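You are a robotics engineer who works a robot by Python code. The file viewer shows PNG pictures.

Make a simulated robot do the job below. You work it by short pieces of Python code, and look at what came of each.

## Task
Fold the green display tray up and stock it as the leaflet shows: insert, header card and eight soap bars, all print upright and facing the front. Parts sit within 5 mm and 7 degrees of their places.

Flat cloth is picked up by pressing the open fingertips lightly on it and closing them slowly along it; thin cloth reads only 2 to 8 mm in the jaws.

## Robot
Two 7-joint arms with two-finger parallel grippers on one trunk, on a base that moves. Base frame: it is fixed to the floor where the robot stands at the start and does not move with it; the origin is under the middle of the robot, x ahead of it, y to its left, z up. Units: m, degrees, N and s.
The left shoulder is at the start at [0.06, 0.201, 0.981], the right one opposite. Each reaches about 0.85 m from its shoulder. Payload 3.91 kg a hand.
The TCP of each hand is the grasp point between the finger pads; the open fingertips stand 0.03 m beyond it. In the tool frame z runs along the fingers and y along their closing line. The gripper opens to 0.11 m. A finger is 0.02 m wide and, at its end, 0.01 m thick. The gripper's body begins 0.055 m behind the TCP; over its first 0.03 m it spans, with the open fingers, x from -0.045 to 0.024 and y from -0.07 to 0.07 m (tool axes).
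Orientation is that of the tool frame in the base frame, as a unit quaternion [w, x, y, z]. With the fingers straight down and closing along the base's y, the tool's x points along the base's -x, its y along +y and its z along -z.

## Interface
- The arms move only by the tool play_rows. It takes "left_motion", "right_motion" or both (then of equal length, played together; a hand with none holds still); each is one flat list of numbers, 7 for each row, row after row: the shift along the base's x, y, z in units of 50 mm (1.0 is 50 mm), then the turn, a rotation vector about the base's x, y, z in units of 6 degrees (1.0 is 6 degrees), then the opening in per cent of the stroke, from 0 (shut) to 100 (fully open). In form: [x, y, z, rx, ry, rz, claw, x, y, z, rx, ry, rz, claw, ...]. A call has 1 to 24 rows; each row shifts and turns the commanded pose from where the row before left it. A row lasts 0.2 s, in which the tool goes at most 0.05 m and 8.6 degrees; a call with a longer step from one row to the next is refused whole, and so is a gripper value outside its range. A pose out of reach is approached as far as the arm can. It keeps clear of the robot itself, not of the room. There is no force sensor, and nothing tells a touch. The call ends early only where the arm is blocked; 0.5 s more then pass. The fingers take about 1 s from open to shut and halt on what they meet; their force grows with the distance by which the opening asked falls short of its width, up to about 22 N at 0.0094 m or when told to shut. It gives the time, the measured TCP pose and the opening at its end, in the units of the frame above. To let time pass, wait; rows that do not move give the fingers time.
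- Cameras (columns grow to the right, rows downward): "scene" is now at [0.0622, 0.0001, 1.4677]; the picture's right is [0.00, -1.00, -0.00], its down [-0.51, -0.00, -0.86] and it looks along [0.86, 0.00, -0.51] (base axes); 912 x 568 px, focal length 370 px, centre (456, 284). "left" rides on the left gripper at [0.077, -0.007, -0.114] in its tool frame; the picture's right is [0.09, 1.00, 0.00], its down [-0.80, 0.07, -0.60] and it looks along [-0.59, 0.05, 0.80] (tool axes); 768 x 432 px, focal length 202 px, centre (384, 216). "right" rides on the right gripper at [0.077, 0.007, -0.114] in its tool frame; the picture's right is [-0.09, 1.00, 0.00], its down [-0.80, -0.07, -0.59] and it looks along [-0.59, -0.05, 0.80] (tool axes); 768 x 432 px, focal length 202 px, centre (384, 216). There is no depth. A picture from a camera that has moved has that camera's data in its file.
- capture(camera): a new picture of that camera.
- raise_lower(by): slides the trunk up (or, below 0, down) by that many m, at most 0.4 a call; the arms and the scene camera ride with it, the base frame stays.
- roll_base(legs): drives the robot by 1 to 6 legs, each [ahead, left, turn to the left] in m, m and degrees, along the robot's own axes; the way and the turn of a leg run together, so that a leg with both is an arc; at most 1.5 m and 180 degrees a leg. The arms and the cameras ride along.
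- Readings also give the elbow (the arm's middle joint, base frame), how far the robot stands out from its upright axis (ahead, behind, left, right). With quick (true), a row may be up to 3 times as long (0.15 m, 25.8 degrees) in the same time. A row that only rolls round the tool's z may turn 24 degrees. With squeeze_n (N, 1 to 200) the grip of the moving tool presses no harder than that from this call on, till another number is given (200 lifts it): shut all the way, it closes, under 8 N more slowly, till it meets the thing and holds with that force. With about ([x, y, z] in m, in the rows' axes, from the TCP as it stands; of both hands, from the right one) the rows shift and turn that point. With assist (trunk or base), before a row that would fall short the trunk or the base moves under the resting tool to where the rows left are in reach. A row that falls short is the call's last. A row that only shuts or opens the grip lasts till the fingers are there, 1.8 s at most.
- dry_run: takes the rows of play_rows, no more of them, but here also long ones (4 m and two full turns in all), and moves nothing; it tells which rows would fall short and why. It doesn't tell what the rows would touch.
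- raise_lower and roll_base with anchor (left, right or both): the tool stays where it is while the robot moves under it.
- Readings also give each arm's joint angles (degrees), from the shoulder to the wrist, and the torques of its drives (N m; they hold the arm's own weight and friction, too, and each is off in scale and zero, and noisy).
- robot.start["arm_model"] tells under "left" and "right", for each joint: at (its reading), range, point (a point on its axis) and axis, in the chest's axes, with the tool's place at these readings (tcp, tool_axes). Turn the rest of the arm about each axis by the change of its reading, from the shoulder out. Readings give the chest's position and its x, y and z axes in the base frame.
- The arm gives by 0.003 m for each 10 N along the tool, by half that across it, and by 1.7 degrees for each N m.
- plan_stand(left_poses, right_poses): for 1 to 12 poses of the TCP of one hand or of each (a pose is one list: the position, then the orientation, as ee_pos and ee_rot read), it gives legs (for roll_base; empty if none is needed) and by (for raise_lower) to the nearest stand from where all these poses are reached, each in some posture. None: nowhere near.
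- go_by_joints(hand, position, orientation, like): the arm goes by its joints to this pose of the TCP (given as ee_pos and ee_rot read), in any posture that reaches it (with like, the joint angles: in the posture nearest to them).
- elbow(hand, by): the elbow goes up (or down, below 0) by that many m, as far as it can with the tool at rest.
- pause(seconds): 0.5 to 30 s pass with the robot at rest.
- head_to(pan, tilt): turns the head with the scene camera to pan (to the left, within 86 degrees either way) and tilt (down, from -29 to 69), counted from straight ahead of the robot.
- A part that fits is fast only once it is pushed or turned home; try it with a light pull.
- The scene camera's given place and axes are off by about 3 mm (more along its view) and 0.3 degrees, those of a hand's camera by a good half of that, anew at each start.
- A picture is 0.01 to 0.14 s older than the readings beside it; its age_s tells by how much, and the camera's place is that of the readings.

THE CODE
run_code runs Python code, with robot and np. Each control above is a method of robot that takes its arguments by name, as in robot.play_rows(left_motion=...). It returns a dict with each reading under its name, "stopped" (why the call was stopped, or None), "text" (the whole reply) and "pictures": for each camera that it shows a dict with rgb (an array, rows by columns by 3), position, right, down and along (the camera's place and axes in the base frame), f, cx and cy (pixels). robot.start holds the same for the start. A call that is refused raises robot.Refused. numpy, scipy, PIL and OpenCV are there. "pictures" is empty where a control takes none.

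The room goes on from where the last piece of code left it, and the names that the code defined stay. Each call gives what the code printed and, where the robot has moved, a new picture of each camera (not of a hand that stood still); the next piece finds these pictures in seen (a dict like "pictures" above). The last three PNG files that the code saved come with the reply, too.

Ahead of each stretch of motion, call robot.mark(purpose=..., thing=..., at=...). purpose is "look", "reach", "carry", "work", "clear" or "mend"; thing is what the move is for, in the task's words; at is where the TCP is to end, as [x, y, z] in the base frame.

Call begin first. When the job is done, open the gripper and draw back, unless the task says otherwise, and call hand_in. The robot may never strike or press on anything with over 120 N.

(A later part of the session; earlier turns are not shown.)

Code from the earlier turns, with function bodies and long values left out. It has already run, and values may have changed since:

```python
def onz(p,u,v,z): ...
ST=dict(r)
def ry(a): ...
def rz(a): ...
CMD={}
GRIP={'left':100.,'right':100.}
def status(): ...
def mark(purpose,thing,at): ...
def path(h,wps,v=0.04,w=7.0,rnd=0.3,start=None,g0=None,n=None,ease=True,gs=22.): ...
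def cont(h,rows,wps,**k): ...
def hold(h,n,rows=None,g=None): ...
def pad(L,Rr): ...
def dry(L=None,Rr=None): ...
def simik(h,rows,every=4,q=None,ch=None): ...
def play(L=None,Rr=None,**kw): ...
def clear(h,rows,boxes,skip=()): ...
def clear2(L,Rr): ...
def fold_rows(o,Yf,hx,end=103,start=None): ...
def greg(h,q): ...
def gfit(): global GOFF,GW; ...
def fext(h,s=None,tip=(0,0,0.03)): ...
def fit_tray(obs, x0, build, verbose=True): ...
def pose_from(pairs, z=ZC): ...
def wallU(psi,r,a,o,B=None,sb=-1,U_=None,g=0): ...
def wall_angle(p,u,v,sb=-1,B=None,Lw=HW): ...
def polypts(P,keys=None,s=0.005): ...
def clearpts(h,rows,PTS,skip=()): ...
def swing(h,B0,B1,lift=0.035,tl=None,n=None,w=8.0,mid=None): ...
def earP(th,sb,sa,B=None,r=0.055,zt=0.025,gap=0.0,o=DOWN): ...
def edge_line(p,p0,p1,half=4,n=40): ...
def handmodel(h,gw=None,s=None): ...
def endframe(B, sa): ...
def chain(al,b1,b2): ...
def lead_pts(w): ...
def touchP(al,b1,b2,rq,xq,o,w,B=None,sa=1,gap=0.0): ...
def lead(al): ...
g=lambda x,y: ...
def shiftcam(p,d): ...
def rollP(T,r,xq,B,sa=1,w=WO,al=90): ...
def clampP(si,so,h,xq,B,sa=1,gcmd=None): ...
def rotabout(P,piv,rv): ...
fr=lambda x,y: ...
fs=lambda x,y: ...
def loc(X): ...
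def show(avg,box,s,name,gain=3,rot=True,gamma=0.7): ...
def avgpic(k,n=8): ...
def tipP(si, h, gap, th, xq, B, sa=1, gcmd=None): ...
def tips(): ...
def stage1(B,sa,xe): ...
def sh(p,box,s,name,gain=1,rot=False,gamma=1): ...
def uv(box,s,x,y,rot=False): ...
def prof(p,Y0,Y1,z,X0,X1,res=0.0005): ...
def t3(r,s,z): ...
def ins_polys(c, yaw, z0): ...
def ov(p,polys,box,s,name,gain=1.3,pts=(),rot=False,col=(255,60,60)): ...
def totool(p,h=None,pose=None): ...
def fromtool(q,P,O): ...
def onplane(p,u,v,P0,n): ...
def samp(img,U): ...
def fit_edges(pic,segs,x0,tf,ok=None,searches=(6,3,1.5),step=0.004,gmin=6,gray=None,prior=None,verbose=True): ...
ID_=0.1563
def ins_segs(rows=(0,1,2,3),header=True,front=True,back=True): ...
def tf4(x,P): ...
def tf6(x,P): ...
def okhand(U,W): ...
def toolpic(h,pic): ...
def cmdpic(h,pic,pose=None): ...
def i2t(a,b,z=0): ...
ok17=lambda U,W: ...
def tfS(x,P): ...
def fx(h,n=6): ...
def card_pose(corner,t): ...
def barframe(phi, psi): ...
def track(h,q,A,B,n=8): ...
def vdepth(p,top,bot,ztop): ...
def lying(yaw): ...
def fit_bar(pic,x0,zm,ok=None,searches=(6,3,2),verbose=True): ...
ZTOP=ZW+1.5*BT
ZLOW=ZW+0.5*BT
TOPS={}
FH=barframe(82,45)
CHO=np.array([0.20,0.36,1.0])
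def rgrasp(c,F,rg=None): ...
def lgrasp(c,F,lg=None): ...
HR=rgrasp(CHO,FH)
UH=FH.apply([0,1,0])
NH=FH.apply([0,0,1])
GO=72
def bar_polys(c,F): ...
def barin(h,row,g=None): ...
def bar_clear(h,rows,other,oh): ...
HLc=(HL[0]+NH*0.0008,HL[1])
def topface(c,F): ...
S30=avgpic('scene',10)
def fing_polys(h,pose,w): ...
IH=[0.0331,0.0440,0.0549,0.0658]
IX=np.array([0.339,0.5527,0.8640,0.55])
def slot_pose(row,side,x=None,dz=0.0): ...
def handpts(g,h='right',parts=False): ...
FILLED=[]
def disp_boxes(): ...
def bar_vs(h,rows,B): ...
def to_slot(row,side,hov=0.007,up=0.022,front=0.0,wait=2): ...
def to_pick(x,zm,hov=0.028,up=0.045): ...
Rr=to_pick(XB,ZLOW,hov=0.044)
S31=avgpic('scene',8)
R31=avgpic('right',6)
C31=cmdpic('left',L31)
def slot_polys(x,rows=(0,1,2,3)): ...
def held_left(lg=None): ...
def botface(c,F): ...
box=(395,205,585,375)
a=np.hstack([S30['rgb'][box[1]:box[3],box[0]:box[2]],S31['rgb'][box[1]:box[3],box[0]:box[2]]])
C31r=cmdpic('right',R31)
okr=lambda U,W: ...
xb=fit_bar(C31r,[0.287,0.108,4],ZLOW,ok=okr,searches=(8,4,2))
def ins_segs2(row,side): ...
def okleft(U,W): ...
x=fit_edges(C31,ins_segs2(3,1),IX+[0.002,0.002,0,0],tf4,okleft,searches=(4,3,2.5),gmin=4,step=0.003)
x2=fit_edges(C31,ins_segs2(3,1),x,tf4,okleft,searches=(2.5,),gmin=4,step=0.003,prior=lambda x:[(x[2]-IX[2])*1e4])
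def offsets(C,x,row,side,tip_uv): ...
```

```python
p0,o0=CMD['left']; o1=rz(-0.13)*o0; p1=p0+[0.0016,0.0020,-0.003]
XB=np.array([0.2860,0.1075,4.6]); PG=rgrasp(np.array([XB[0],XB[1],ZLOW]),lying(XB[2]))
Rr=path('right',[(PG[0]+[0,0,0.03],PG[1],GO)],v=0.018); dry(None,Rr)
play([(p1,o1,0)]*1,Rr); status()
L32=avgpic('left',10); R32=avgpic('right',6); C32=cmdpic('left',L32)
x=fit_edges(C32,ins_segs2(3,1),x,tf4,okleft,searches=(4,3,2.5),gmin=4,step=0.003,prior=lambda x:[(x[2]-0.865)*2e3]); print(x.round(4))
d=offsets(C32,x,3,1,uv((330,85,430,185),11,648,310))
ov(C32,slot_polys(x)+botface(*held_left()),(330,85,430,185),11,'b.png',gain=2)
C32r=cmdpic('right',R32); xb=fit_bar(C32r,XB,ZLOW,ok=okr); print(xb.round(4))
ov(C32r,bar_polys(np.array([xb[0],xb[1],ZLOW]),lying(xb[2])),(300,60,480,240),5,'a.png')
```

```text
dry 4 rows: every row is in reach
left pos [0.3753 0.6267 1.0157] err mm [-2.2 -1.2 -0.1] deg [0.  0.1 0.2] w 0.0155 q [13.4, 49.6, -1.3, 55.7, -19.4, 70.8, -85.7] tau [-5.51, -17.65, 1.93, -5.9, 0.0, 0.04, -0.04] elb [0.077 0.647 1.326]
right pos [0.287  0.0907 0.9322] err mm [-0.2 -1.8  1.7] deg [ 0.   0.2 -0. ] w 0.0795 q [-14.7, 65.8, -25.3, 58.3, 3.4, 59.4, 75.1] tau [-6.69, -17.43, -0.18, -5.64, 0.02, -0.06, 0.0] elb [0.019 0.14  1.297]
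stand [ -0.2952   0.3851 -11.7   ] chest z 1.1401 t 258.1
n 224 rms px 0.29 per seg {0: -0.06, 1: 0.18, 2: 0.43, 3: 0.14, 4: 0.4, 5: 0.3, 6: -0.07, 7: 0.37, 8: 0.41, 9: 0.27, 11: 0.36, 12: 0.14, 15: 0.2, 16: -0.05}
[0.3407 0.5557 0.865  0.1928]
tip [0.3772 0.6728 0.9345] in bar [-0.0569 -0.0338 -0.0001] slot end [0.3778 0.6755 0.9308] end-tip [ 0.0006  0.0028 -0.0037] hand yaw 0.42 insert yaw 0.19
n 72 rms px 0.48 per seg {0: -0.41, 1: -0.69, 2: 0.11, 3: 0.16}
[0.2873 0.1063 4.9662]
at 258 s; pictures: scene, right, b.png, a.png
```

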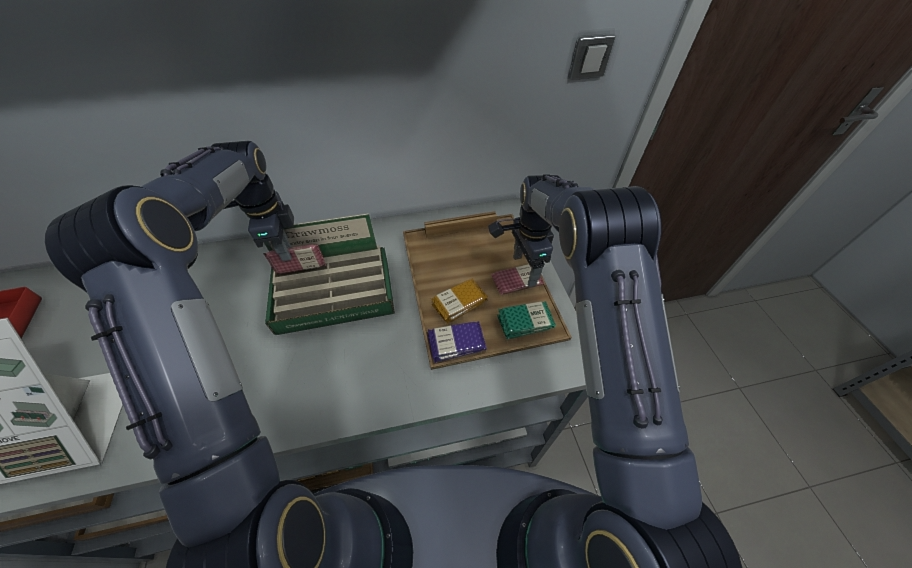

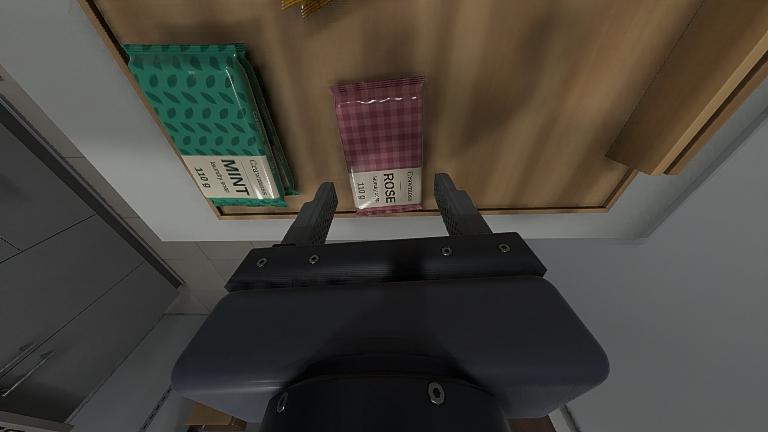

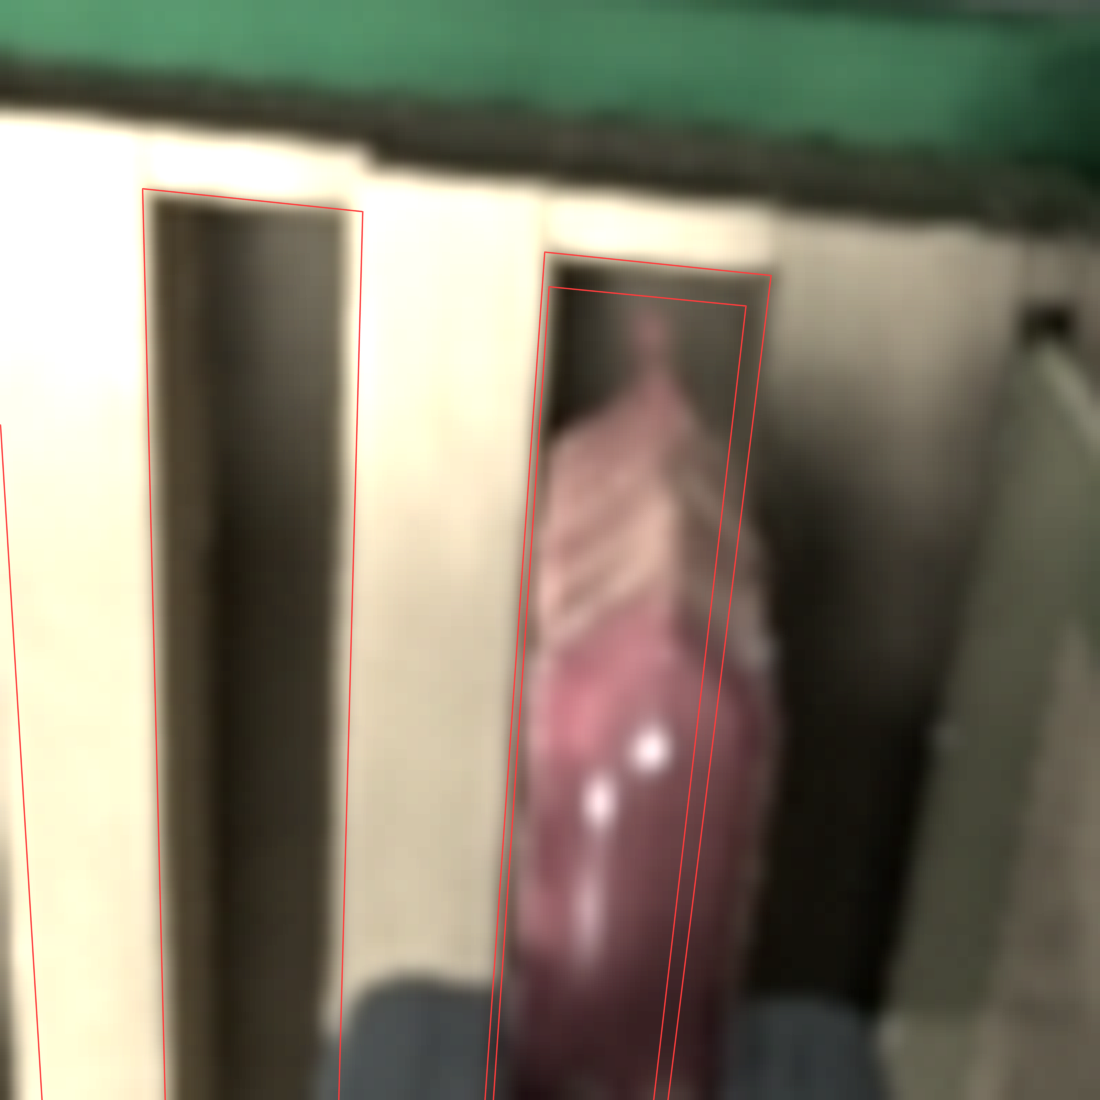

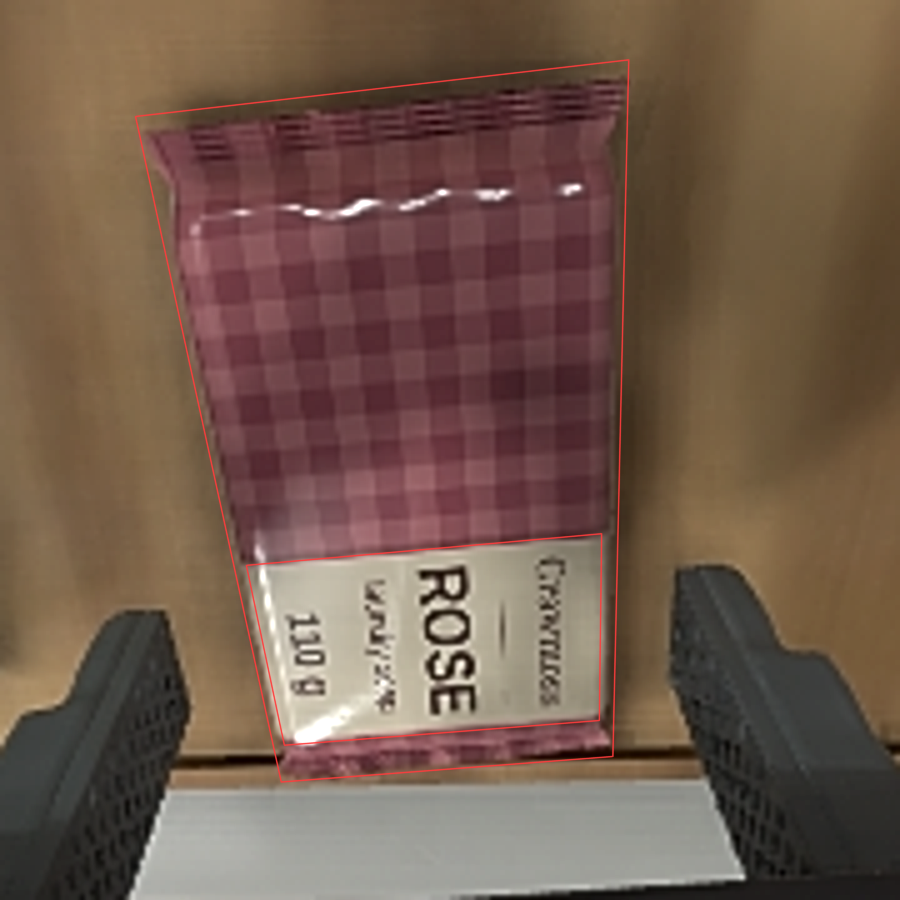

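```python
o2=rz(-0.1)*o1; p2=p1+[0.0005,0.0005,0]
PG=rgrasp(np.array([0.2868,0.1069,ZLOW-0.0003]),lying(4.9))
Lr=[(p2+[0,0,z],o2,0) for z in (-0.001,-0.004,-0.008,-0.012)]
Rr=[(PG[0]+[0,0,z],PG[1],GO) for z in (0.022,0.010,0.002,0.0)]
play(Lr,Rr); f=fext('left'); print(f,fext('right')); status()
if f[2]<2:
    play([(p2+[0,0,z],o2,0) for z in (-0.017,-0.021,-0.0222)],hold('right',3,g=0)); print(fext('left')); status()
L33=avgpic('left',6); S33=avgpic('scene',6)
sh(S33,(255,200,415,340),8,'b.png',gain=1.5); sh(L33,(300,60,500,240),6,'a.png',gain=2)
```

```text
[ 0.1 -0.3 -1.4] [-0.4 -0.3  0. ]
left pos [0.3769 0.6278 1.0029] err mm [-1.  -0.5 -0.9] deg [-0.1  0.2  0.3] w 0.0155 q [13.8, 50.6, -1.4, 55.8, -19.5, 69.5, -85.6] tau [-5.45, -18.32, 1.99, -5.74, -0.02, -0.02, -0.07] elb [0.082 0.644 1.322]
right pos [0.2879 0.0897 0.9014] err mm [-0.2 -2.3  1.1] deg [-0.1  0.2  0.2] w 0.0795 q [-13.3, 68.9, -24.8, 57.6, 3.6, 56.8, 74.5] tau [-7.04, -17.49, -0.14, -5.42, -0.02, -0.07, 0.03] elb [0.03  0.136 1.279]
stand [ -0.2952   0.3851 -11.7   ] chest z 1.1401 t 259.3
[ 0.  -0.1 -0.2]
left pos [0.3768 0.6278 0.9933] err mm [-1.1 -0.6 -0.3] deg [0.  0.1 0.3] w 0.0155 q [14.1, 51.4, -1.4, 56.3, -19.5, 68.2, -85.6] tau [-5.66, -17.32, 1.95, -5.89, -0.05, 0.04, -0.05] elb [0.085 0.645 1.316]
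right pos [0.2881 0.0897 0.9018] err mm [ 0.  -2.2  1.5] deg [-0.   0.   0.3] w 0.0685 q [-13.3, 68.9, -24.8, 57.8, 3.5, 56.5, 74.5] tau [-6.24, -16.9, -0.46, -5.02, -0.1, -0.03, 0.0] elb [0.028 0.136 1.28 ]
stand [ -0.2952   0.3851 -11.7   ] chest z 1.1401 t 260.7
at 261 s; pictures: scene, right, left, b.png, a.png
```

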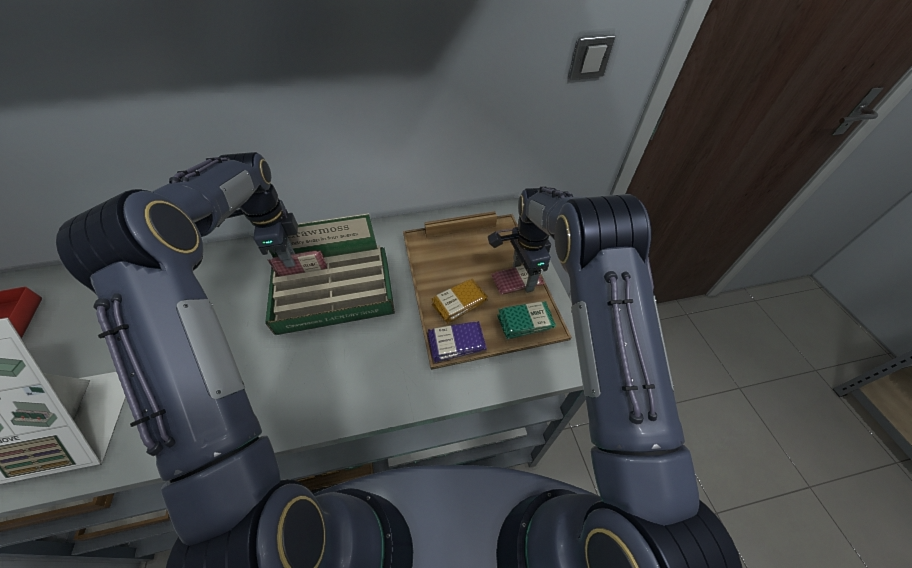

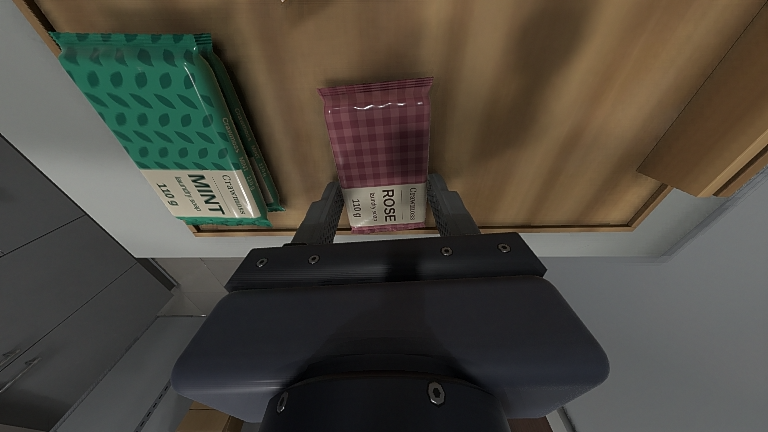

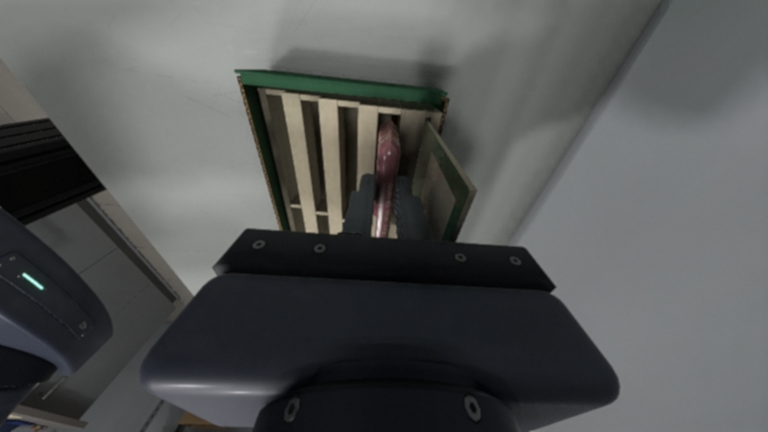

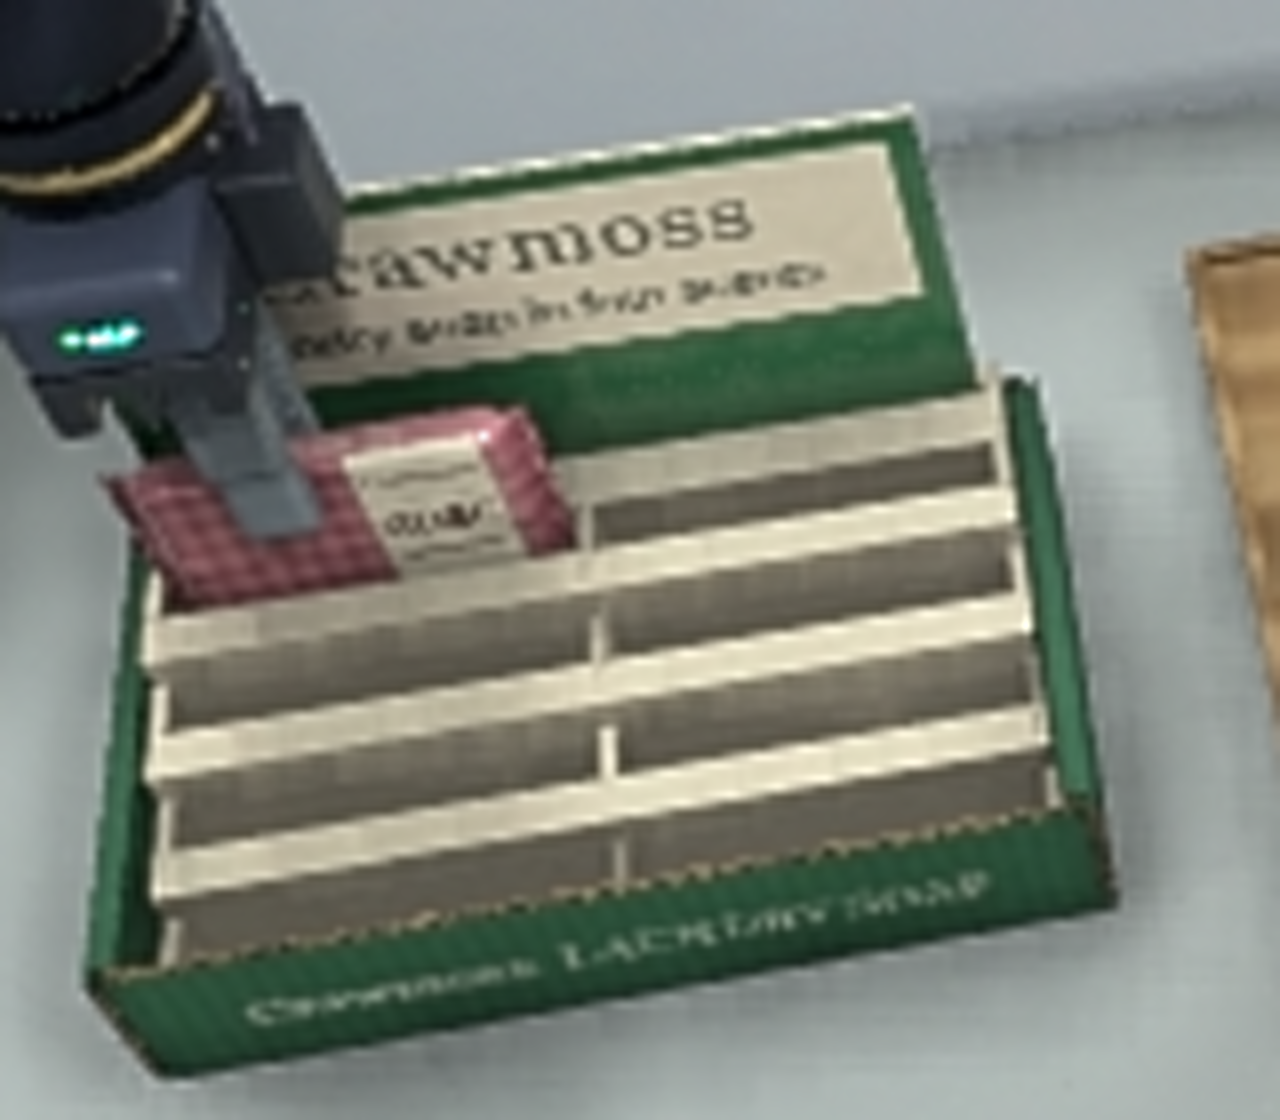

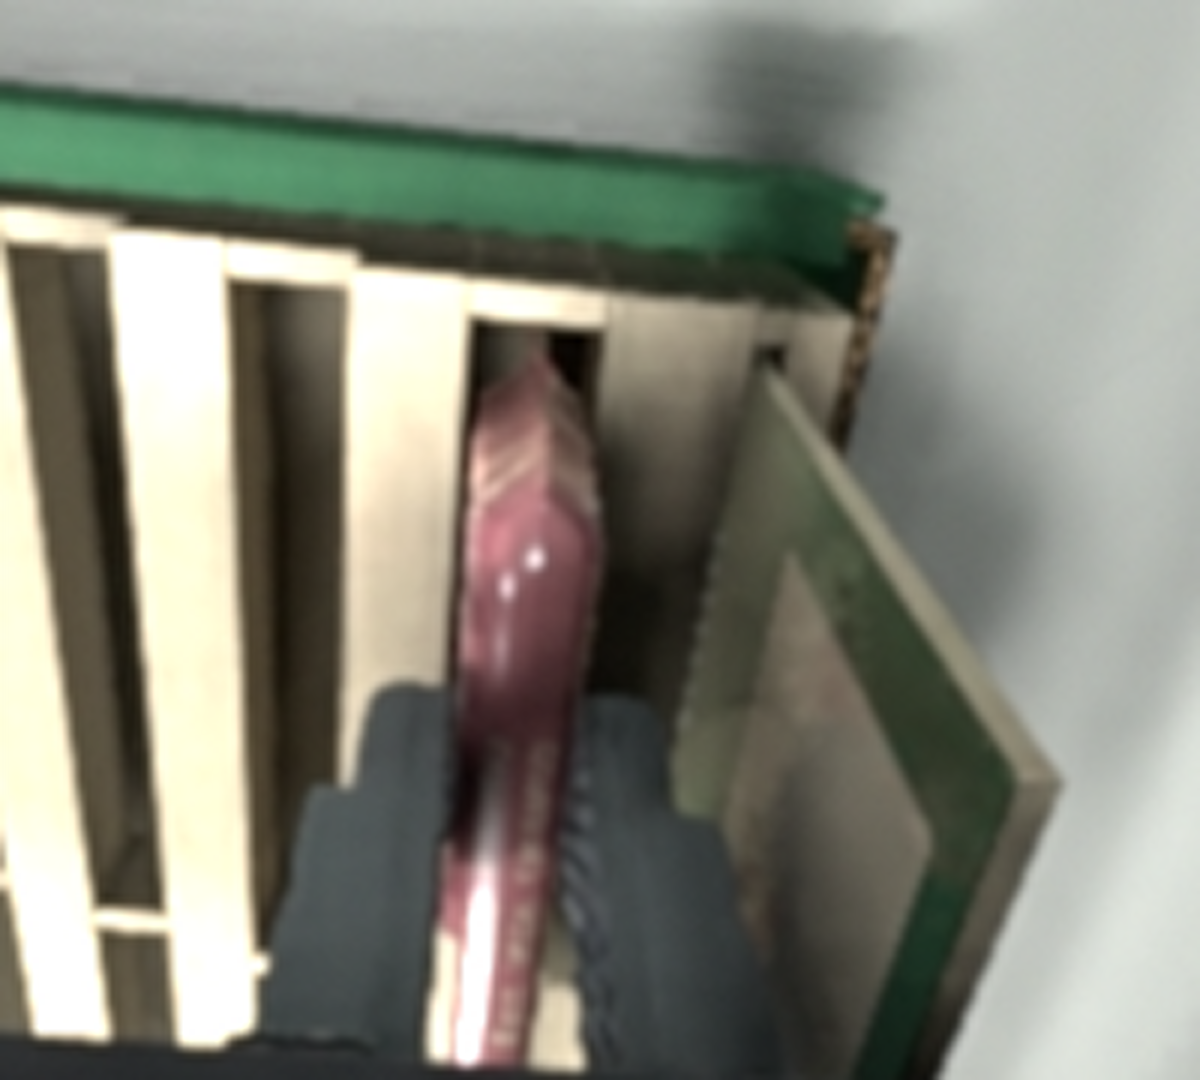

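```python
GL=19.5
def to_handover(lift=(0.008,0.02,0.034),rl=(0.008,0.022,0.038),back=0.012):
    p0,o0=CMD['left']; g0=GRIP['left']
    Lr=[(p0+[0,0,z],o0,g0) for z in lift]
    Lr=cont('left',Lr,[(p0+[-back,-0.01,lift[-1]+0.012],o0,g0),(HLc[0]+UH*0.036,HLc[1],32)],v=0.036,w=8.0,rnd=0.45)
    pr,orr=CMD['right']
    Rr=cont('right',[(pr+[0,0,z],orr,0) for z in rl],[(HR[0],HR[1],0)],v=0.036,w=8.0)
    while len(Lr)<len(Rr): Lr.append(Lr[-1])
    Lr+=[(HLc[0]+UH*d,HLc[1],32) for d in (0.024,0.010,0.002,0.0)]
    return pad(Lr,Rr)[:2]
mark('clear','rose soap bar',CMD['left'][0]+[0,0,0.03])
play(hold('left',1,g=GL)); print(ST['left_grip_width']); FILLED.append((3,1))
L34=avgpic('left',6); S34=avgpic('scene',6)
Lr,Rr=to_handover(); print(len(Lr)); dry(Lr,Rr); clear2(Lr,Rr); bar_clear('right',Rr,Lr,'left'); clear('left',Lr[2:],disp_boxes())
sh(S34,(255,200,415,340),8,'b.png',gain=1.5); sh(L34,(300,60,500,240),6,'a.png',gain=2)
```

```text
0.0214
20
dry 20 rows: every row is in reach
hand-hand (0.008, 19, array([-0.01 , -0.023,  0.03 ]), array([0.01 , 0.014, 0.002]))
bar-hand mm [455, 454, 453, 434, 389, 343, 298, 255, 214, 175, 140, 109, 77, 45, 25, 21, 12, 9, 9, 9] lowest [0.877, 0.891, 0.907, 0.908, 0.912, 0.915, 0.92, 0.924]
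{('hdr', 'fing'): (-0.0017, 0), ('bar3+1', 'fing'): (0.0278, 0), ('hdr', 'body'): (0.0376, 0)}
at 262 s; pictures: scene, left, b.png, a.png
```

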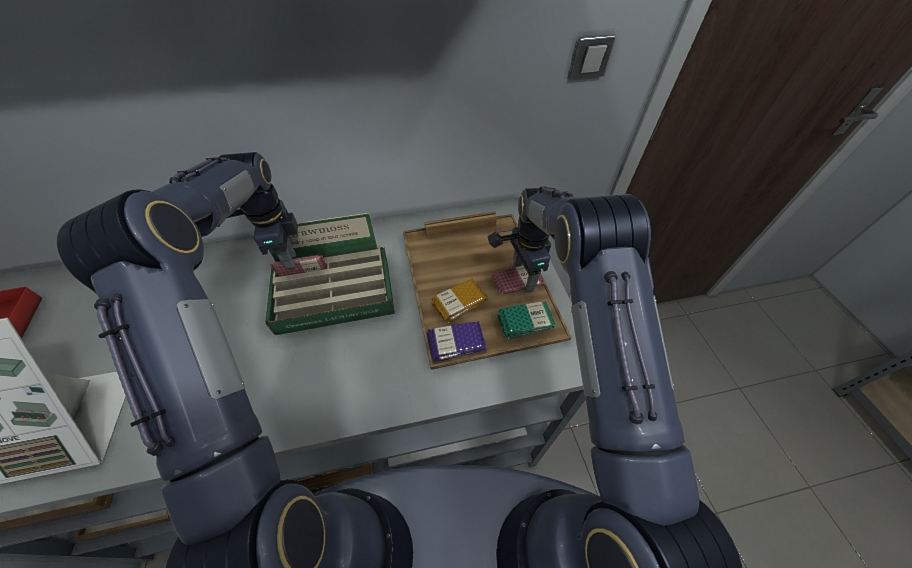

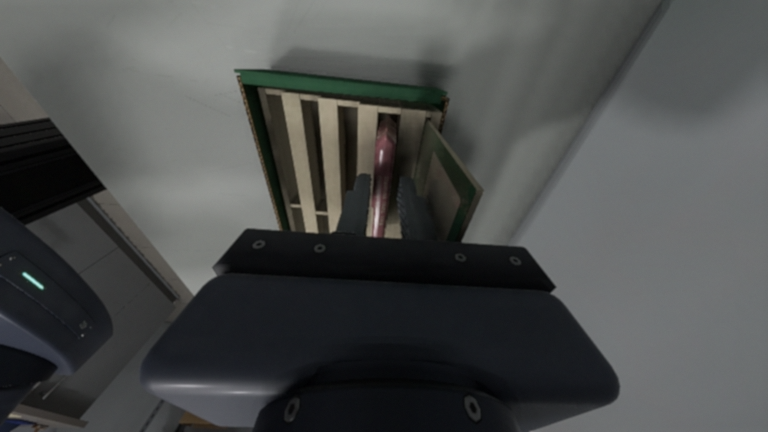

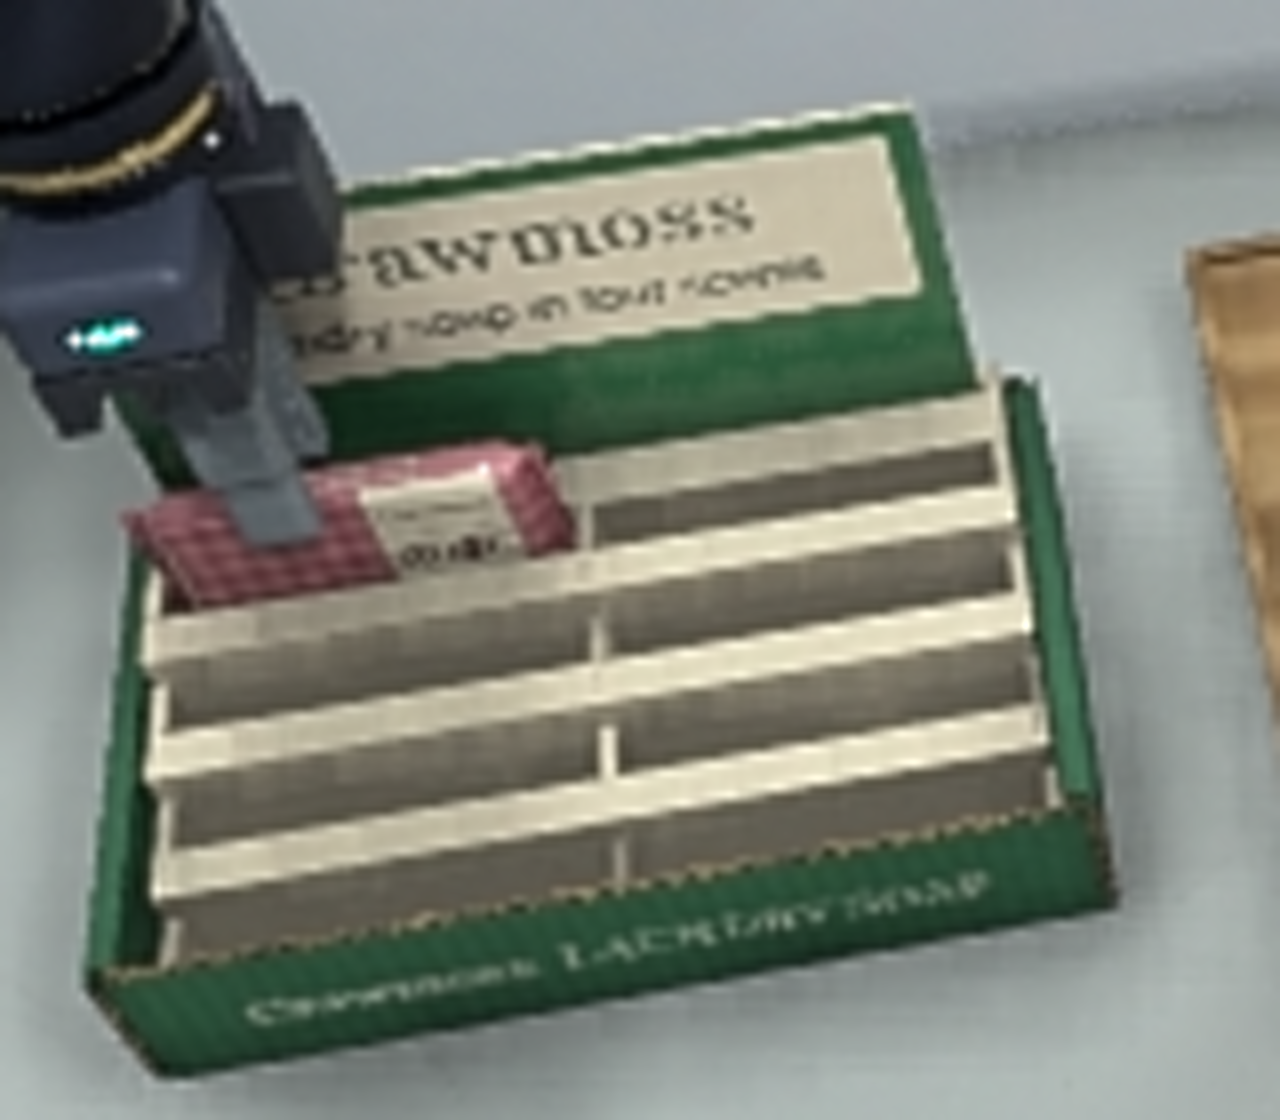

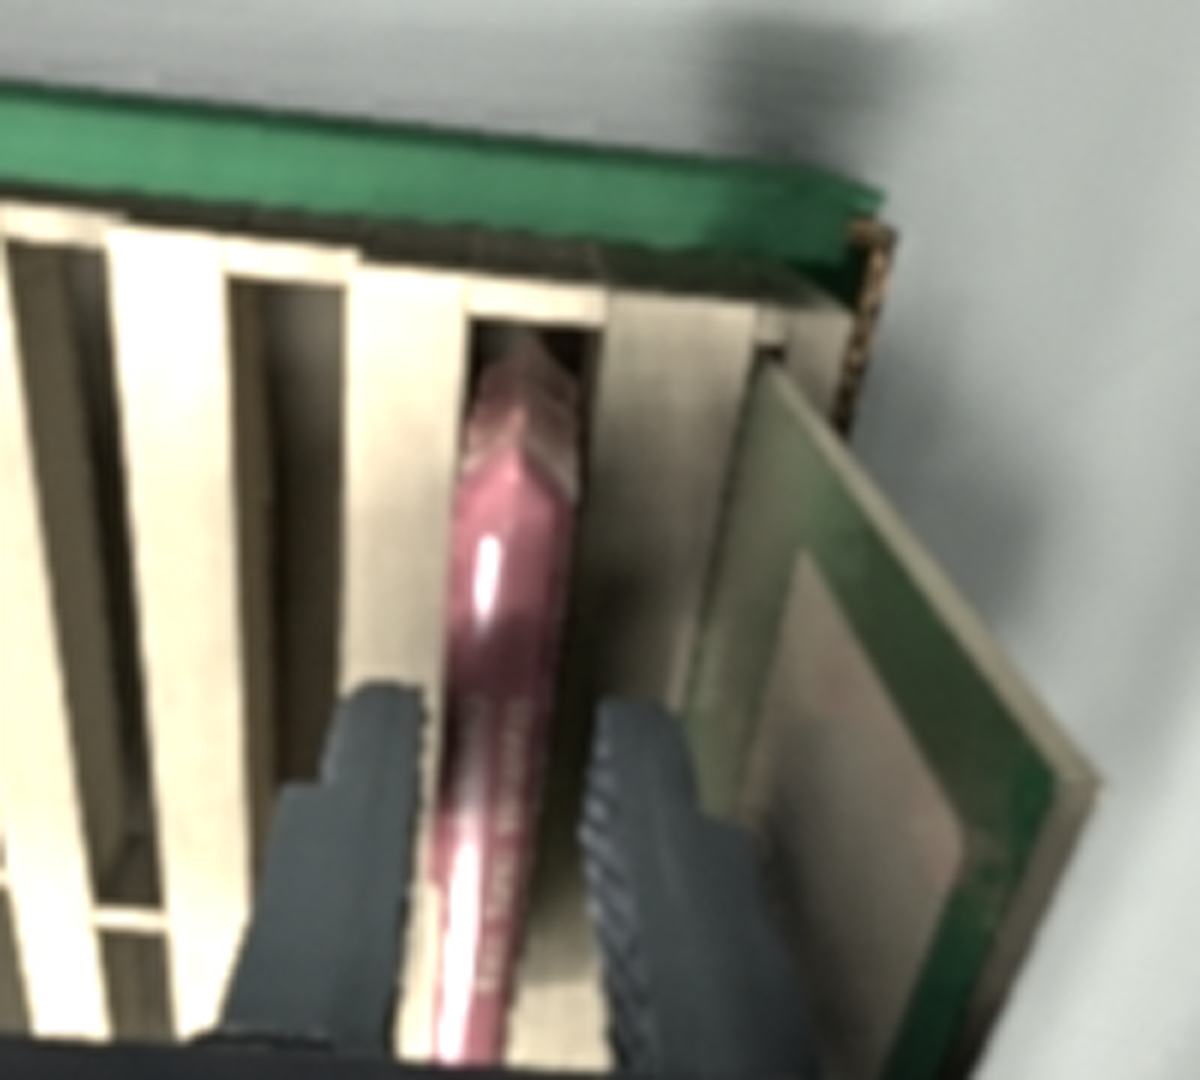

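```python
def to_handover(lift=(0.008,0.02,0.034),rl=(0.008,0.026,0.048),back=0.014,dx=-0.002):
    p0,o0=CMD['left']; g0=GRIP['left']
    Lr=[(p0+[dx*i/2,0,z],o0,g0) for i,z in enumerate(lift)]
    Lr=cont('left',Lr,[(p0+[-back,-0.01,lift[-1]+0.012],o0,g0),(HLc[0]+UH*0.036,HLc[1],32)],v=0.036,w=8.0,rnd=0.45)
    pr,orr=CMD['right']
    Rr=cont('right',[(pr+[0,0,z],orr,0) for z in rl],[(HR[0],HR[1],0)],v=0.036,w=8.0)
    while len(Lr)<len(Rr): Lr.append(Lr[-1])
    Lr+=[(HLc[0]+UH*d,HLc[1],32) for d in (0.024,0.010,0.002,0.0)]
    return pad(Lr,Rr)[:2]
Lr,Rr=to_handover(); bar_clear('right',Rr,Lr,'left')
mark('carry','rose soap bar',HR[0])
play(Lr,Rr); status()
def check_handover(tag):
    Lp=avgpic('left',6); Sp=avgpic('scene',6)
    ov(cmdpic('left',Lp),bar_polys(CHO+NH*0.0008,FH)[:1]+topface(CHO+NH*0.0008,FH),(320,70,460,240),5,'a.png',gain=1.5)
    return Lp,Sp
L35,S35=check_handover('')
for nm in ('lav','mint','honey'):
    print(nm,fit_bar(S35,TOPS[nm]-[0.0025,-0.0005,0],ZTOP,searches=(2,1.5)).round(4),(TOPS[nm]-[0.0025,-0.0005,0]).round(4))
sh(S35,(255,200,575,380),4.5,'b.png',gain=1.4)
```

```text
bar-hand mm [455, 453, 450, 430, 387, 341, 297, 253, 212, 174, 139, 108, 76, 45, 25, 21, 12, 9, 9, 9] lowest [0.877, 0.895, 0.917, 0.918, 0.92, 0.923, 0.926, 0.93]
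left pos [0.1919 0.3938 1.0341] err mm [-0.8 -0.6 -0.1] deg [ 0.  -0.   0.2] w 0.0343 q [7.4, 33.5, 3.3, 103.0, 32.4, 47.2, -24.2] tau [-4.04, -11.89, 3.2, -3.62, 0.62, 0.27, -0.02] elb [0.012 0.647 1.393]
right pos [0.2118 0.338  1.0174] err mm [-0.7 -3.4  0.6] deg [ 0.2  0.1 -0.1] w 0.0685 q [1.2, 52.8, 23.9, 88.3, 9.9, 38.7, 2.2] tau [-5.86, -14.68, 4.81, -4.43, 0.6, -0.02, 0.02] elb [-0.03   0.042  1.328]
stand [ -0.2952   0.3851 -11.7   ] chest z 1.1399 t 266.1
n 78 rms px 0.29 per seg {0: 0.13, 1: 0.14, 2: 0.39, 3: 0.5}
lav [  0.1413   0.2915 179.2522] [  0.1405   0.2922 179.2428]
n 78 rms px 0.3 per seg {0: 0.16, 1: 0.17, 2: 0.46, 3: 0.37}
mint [ 0.1618  0.1257 -1.1114] [ 0.1614  0.1263 -1.1693]
n 70 rms px 0.49 per seg {0: 0.09, 1: 0.09, 2: -0.14, 3: -1.46}
honey [  0.2438   0.2622 199.2238] [  0.2446   0.2633 198.9782]
at 266 s; pictures: scene, right, left, a.png, b.png
```

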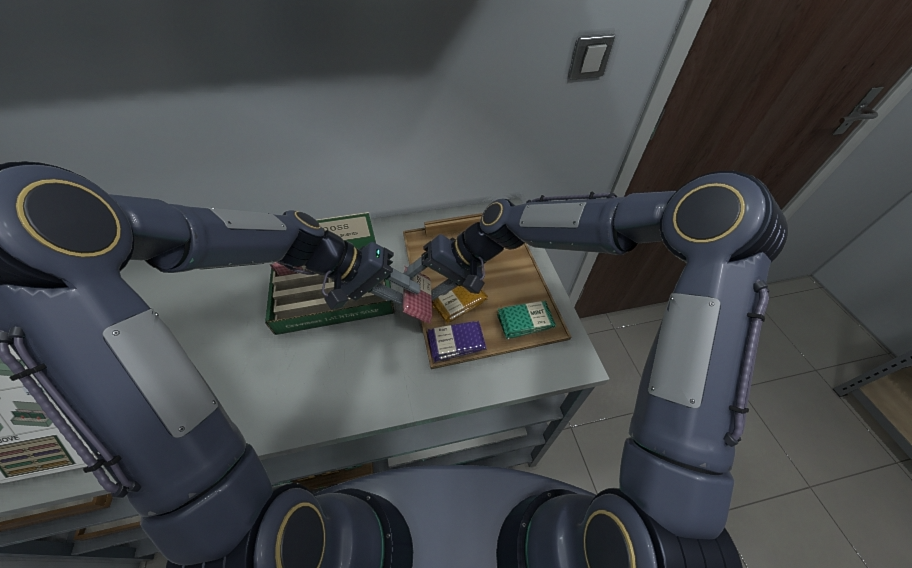

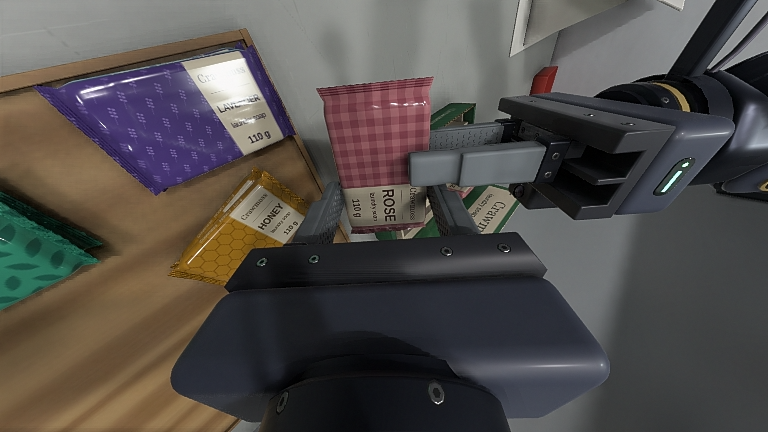

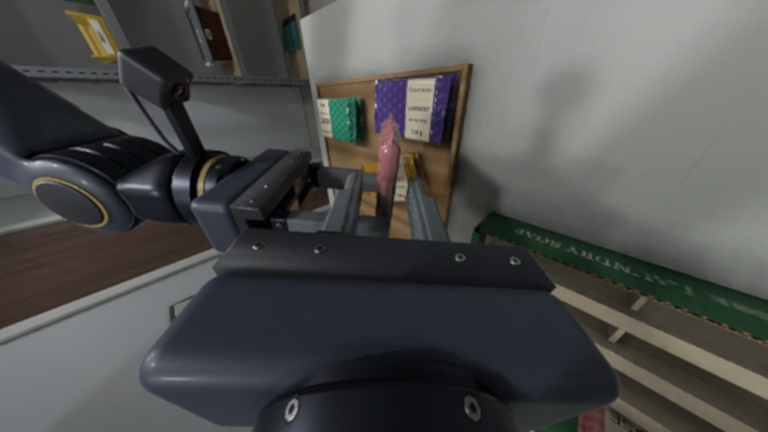

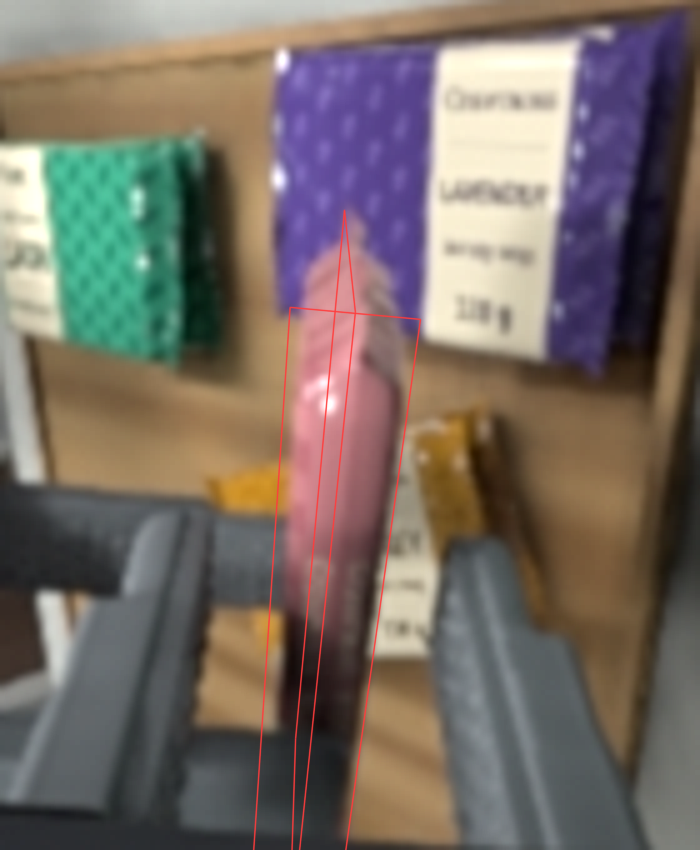

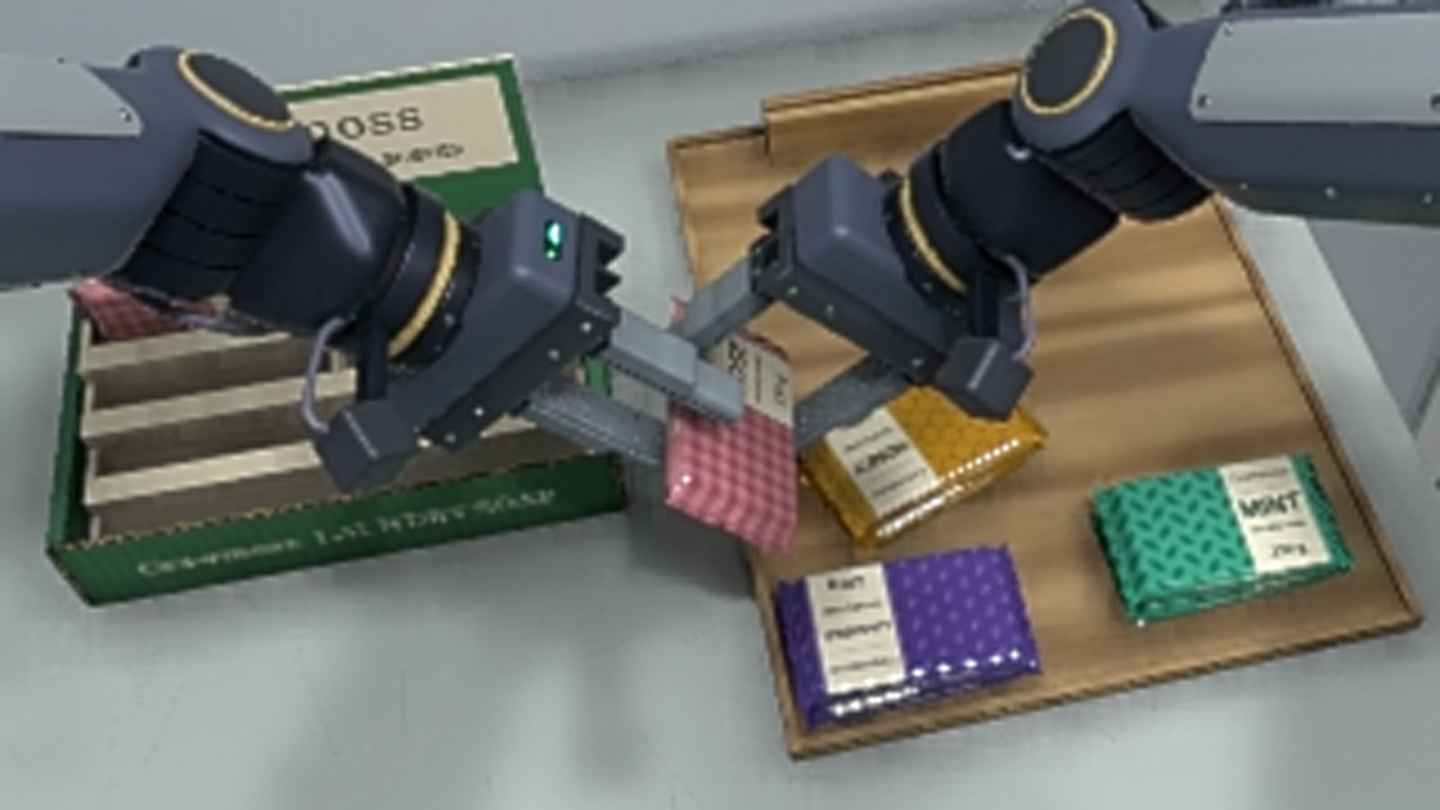

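```python
IX=np.array([0.3407,0.5557,0.8645,0.25])
def pass_over():
    play(hold('left',1,g=0)); w=ST['left_grip_width']
    if w>0.019: play(hold('left',1)); w=ST['left_grip_width']
    assert 0.012<w<0.019, w
    play(None,hold('right',1,g=GO)); wr=ST['right_grip_width']
    if wr<0.076: play(None,hold('right',1))
    print('left',ST['left_grip_width'],'right',ST['right_grip_width'])
pass_over()
XB=np.array([0.1450,0.2910,179.3])
Lr=to_slot(3,-1,hov=0.005); Rr=to_pick(XB,ZTOP)
print(len(Lr),len(Rr)); dry(Lr,Rr); clear2(Lr,Rr); L_,R_,_=pad(Lr,Rr); bar_clear('left',L_,R_,'right'); clear('left',Lr,disp_boxes()); bar_vs('left',Lr,disp_boxes()); clear('right',Rr,disp_boxes())
print([round(float((r[1].apply(handpts(r[2],'right'))+r[0])[:,2].min()),3) for r in Rr]); simik('right',Rr,4)
```

```text
left 0.0155 right 0.0794
16 17
dry 17 rows: every row is in reach
hand-hand (0.0071, 0, array([-0.01 , -0.007,  0.002]), array([0.01 , 0.045, 0.025]))
bar-hand mm [5, 16, 15, 19, 30, 47, 69, 94, 112, 124, 130, 135, 142, 153, 173, 189, 187] lowest [0.971, 0.971, 0.968, 0.964, 0.961, 0.958, 0.955, 0.953]
{('hdr', 'fing'): (0.0085, 15), ('hdr', 'body'): (0.0273, 15)}
bar vs {'hdr': (0.0154, 15), 'wall': (0.0188, 15), 'st1': (0.0268, 15), 'st2': (0.0159, 15), 'st3': (0.005, 15), 'bar3+1': (0.0048, 15)}
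{}
[0.968, 0.982, 0.979, 0.974, 0.97, 0.966, 0.962, 0.959, 0.955, 0.952, 0.95, 0.947, 0.944, 0.942, 0.939, 0.932, 0.914]
0 [0.2115 0.3343 1.0238] [ 2. 52. 24. 88. 10. 40.  2.] err 0.0 0.0 elb [-0.031  0.046  1.332]
4 [0.1976 0.3177 1.0248] [ 0. 51. 23. 85.  1. 50. -7.] err 0.0 0.0 elb [-0.032  0.051  1.337]
8 [0.1785 0.3134 1.0037] [ -5.  53.  22.  84. -13.  57. -22.] err 0.0 0.0 elb [-0.022  0.075  1.339]
12 [0.1595 0.3092 0.9825] [-11.  53.  20.  88. -28.  57. -35.] err 0.0 0.0 elb [-0.021  0.102  1.349]
16 [0.1452 0.306  0.9443] [-16.  55.  17.  95. -43.  50. -41.] err 0.0 0.0 elb [-0.015  0.127  1.349]
at 268 s; pictures: scene, right, left
```

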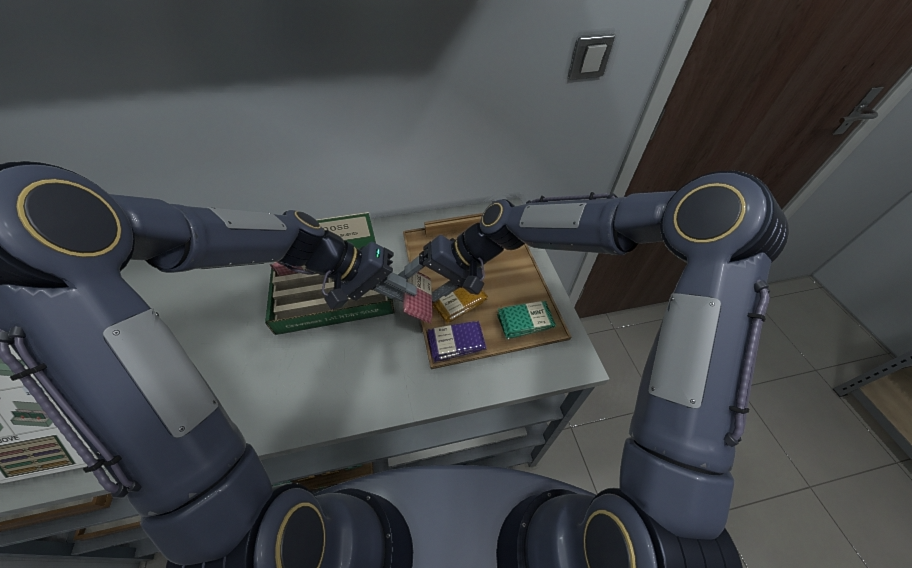

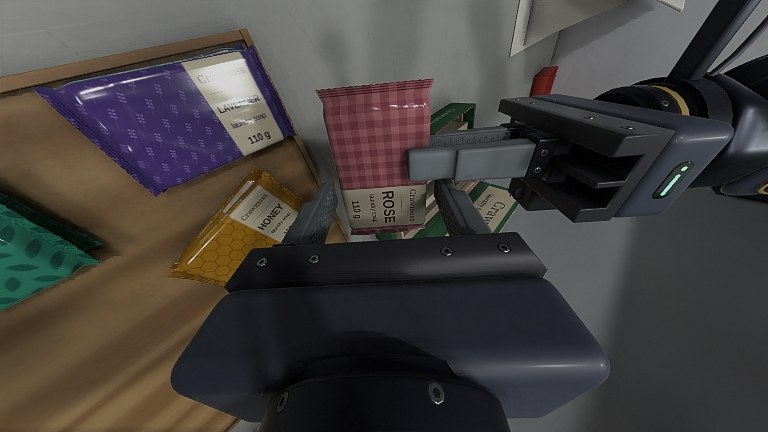

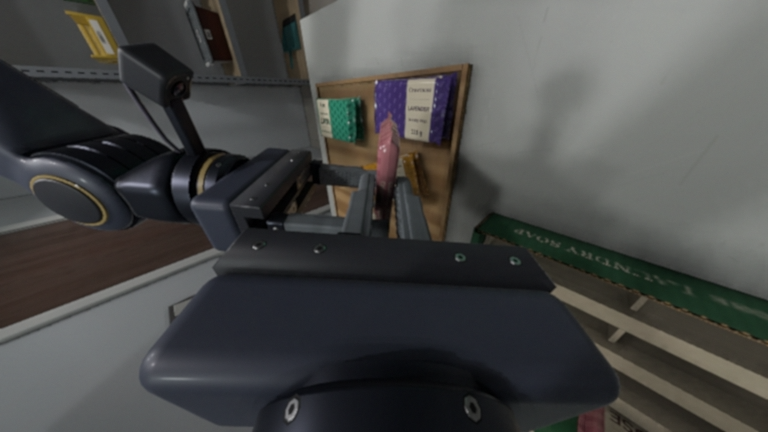

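```python
mark('carry','rose soap bar',Lr[-1][0]-[0,0,0.024])
play(Lr,Rr); status()
LB=(330,85,430,185)
def look_slot(row,side):
    Lp=avgpic('left',10); C=cmdpic('left',Lp)
    x=fit_edges(C,ins_segs2(row,side),IX,tf4,okleft,searches=(4,3,2.5),gmin=4,step=0.003,prior=lambda x:[(x[2]-0.8648)*2e3,(x[3]-IX[3])*2]); print('insert',x.round(4))
    ov(C,slot_polys(x)+botface(*held_left()),LB,11,'b.png',gain=2)
    return C,x
def look_pick(x0,zm):
    Rp=avgpic('right',6); C=cmdpic('right',Rp); xb=fit_bar(C,x0,zm,ok=okr); print('bar',xb.round(4),'was',np.round(x0,4))
    ov(C,bar_polys(np.array([xb[0],xb[1],zm]),lying(xb[2])),(280,50,500,240),5,'a.png')
    return C,xb
C36,x=look_slot(3,-1); C36r,xb=look_pick(XB,ZTOP)
ov(C36,slot_polys(x),(240,0,480,240),4.5,'c.png',gain=1.5)
```

```text
left pos [0.3777 0.5064 1.0165] err mm [-0.8 -0.7 -0.8] deg [-0.4  0.2  0.2] w 0.0155 q [1.6, 54.1, -2.1, 54.6, -19.0, 71.2, -74.2] tau [-5.72, -17.41, 1.85, -5.93, 0.05, -0.01, -0.08] elb [0.087 0.585 1.324]
right pos [0.1443 0.3032 0.9445] err mm [-0.9 -2.8  0.2] deg [0.1 0.1 0.3] w 0.0794 q [-15.5, 54.5, 17.4, 95.4, -43.2, 50.3, -41.0] tau [-5.43, -14.51, 3.2, -4.06, -0.01, -0.01, 0.06] elb [-0.02   0.121  1.347]
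stand [ -0.2952   0.3851 -11.7   ] chest z 1.1399 t 271.7
n 285 rms px 0.26 per seg {1: 0.11, 2: 0.2, 3: 0.11, 4: 0.25, 5: 0.19, 7: 0.31, 8: 0.27, 9: 0.27, 10: 0.32, 11: 0.28, 13: 0.31, 14: 0.21, 15: 0.11}
insert [0.3405 0.5547 0.8664 0.3403]
n 78 rms px 0.53 per seg {0: -0.38, 1: -0.56, 2: 0.68, 3: 0.51}
bar [  0.1424   0.2946 178.8173] was [  0.145   0.291 179.3  ]
at 272 s; pictures: scene, right, left, b.png, a.png, c.png
```

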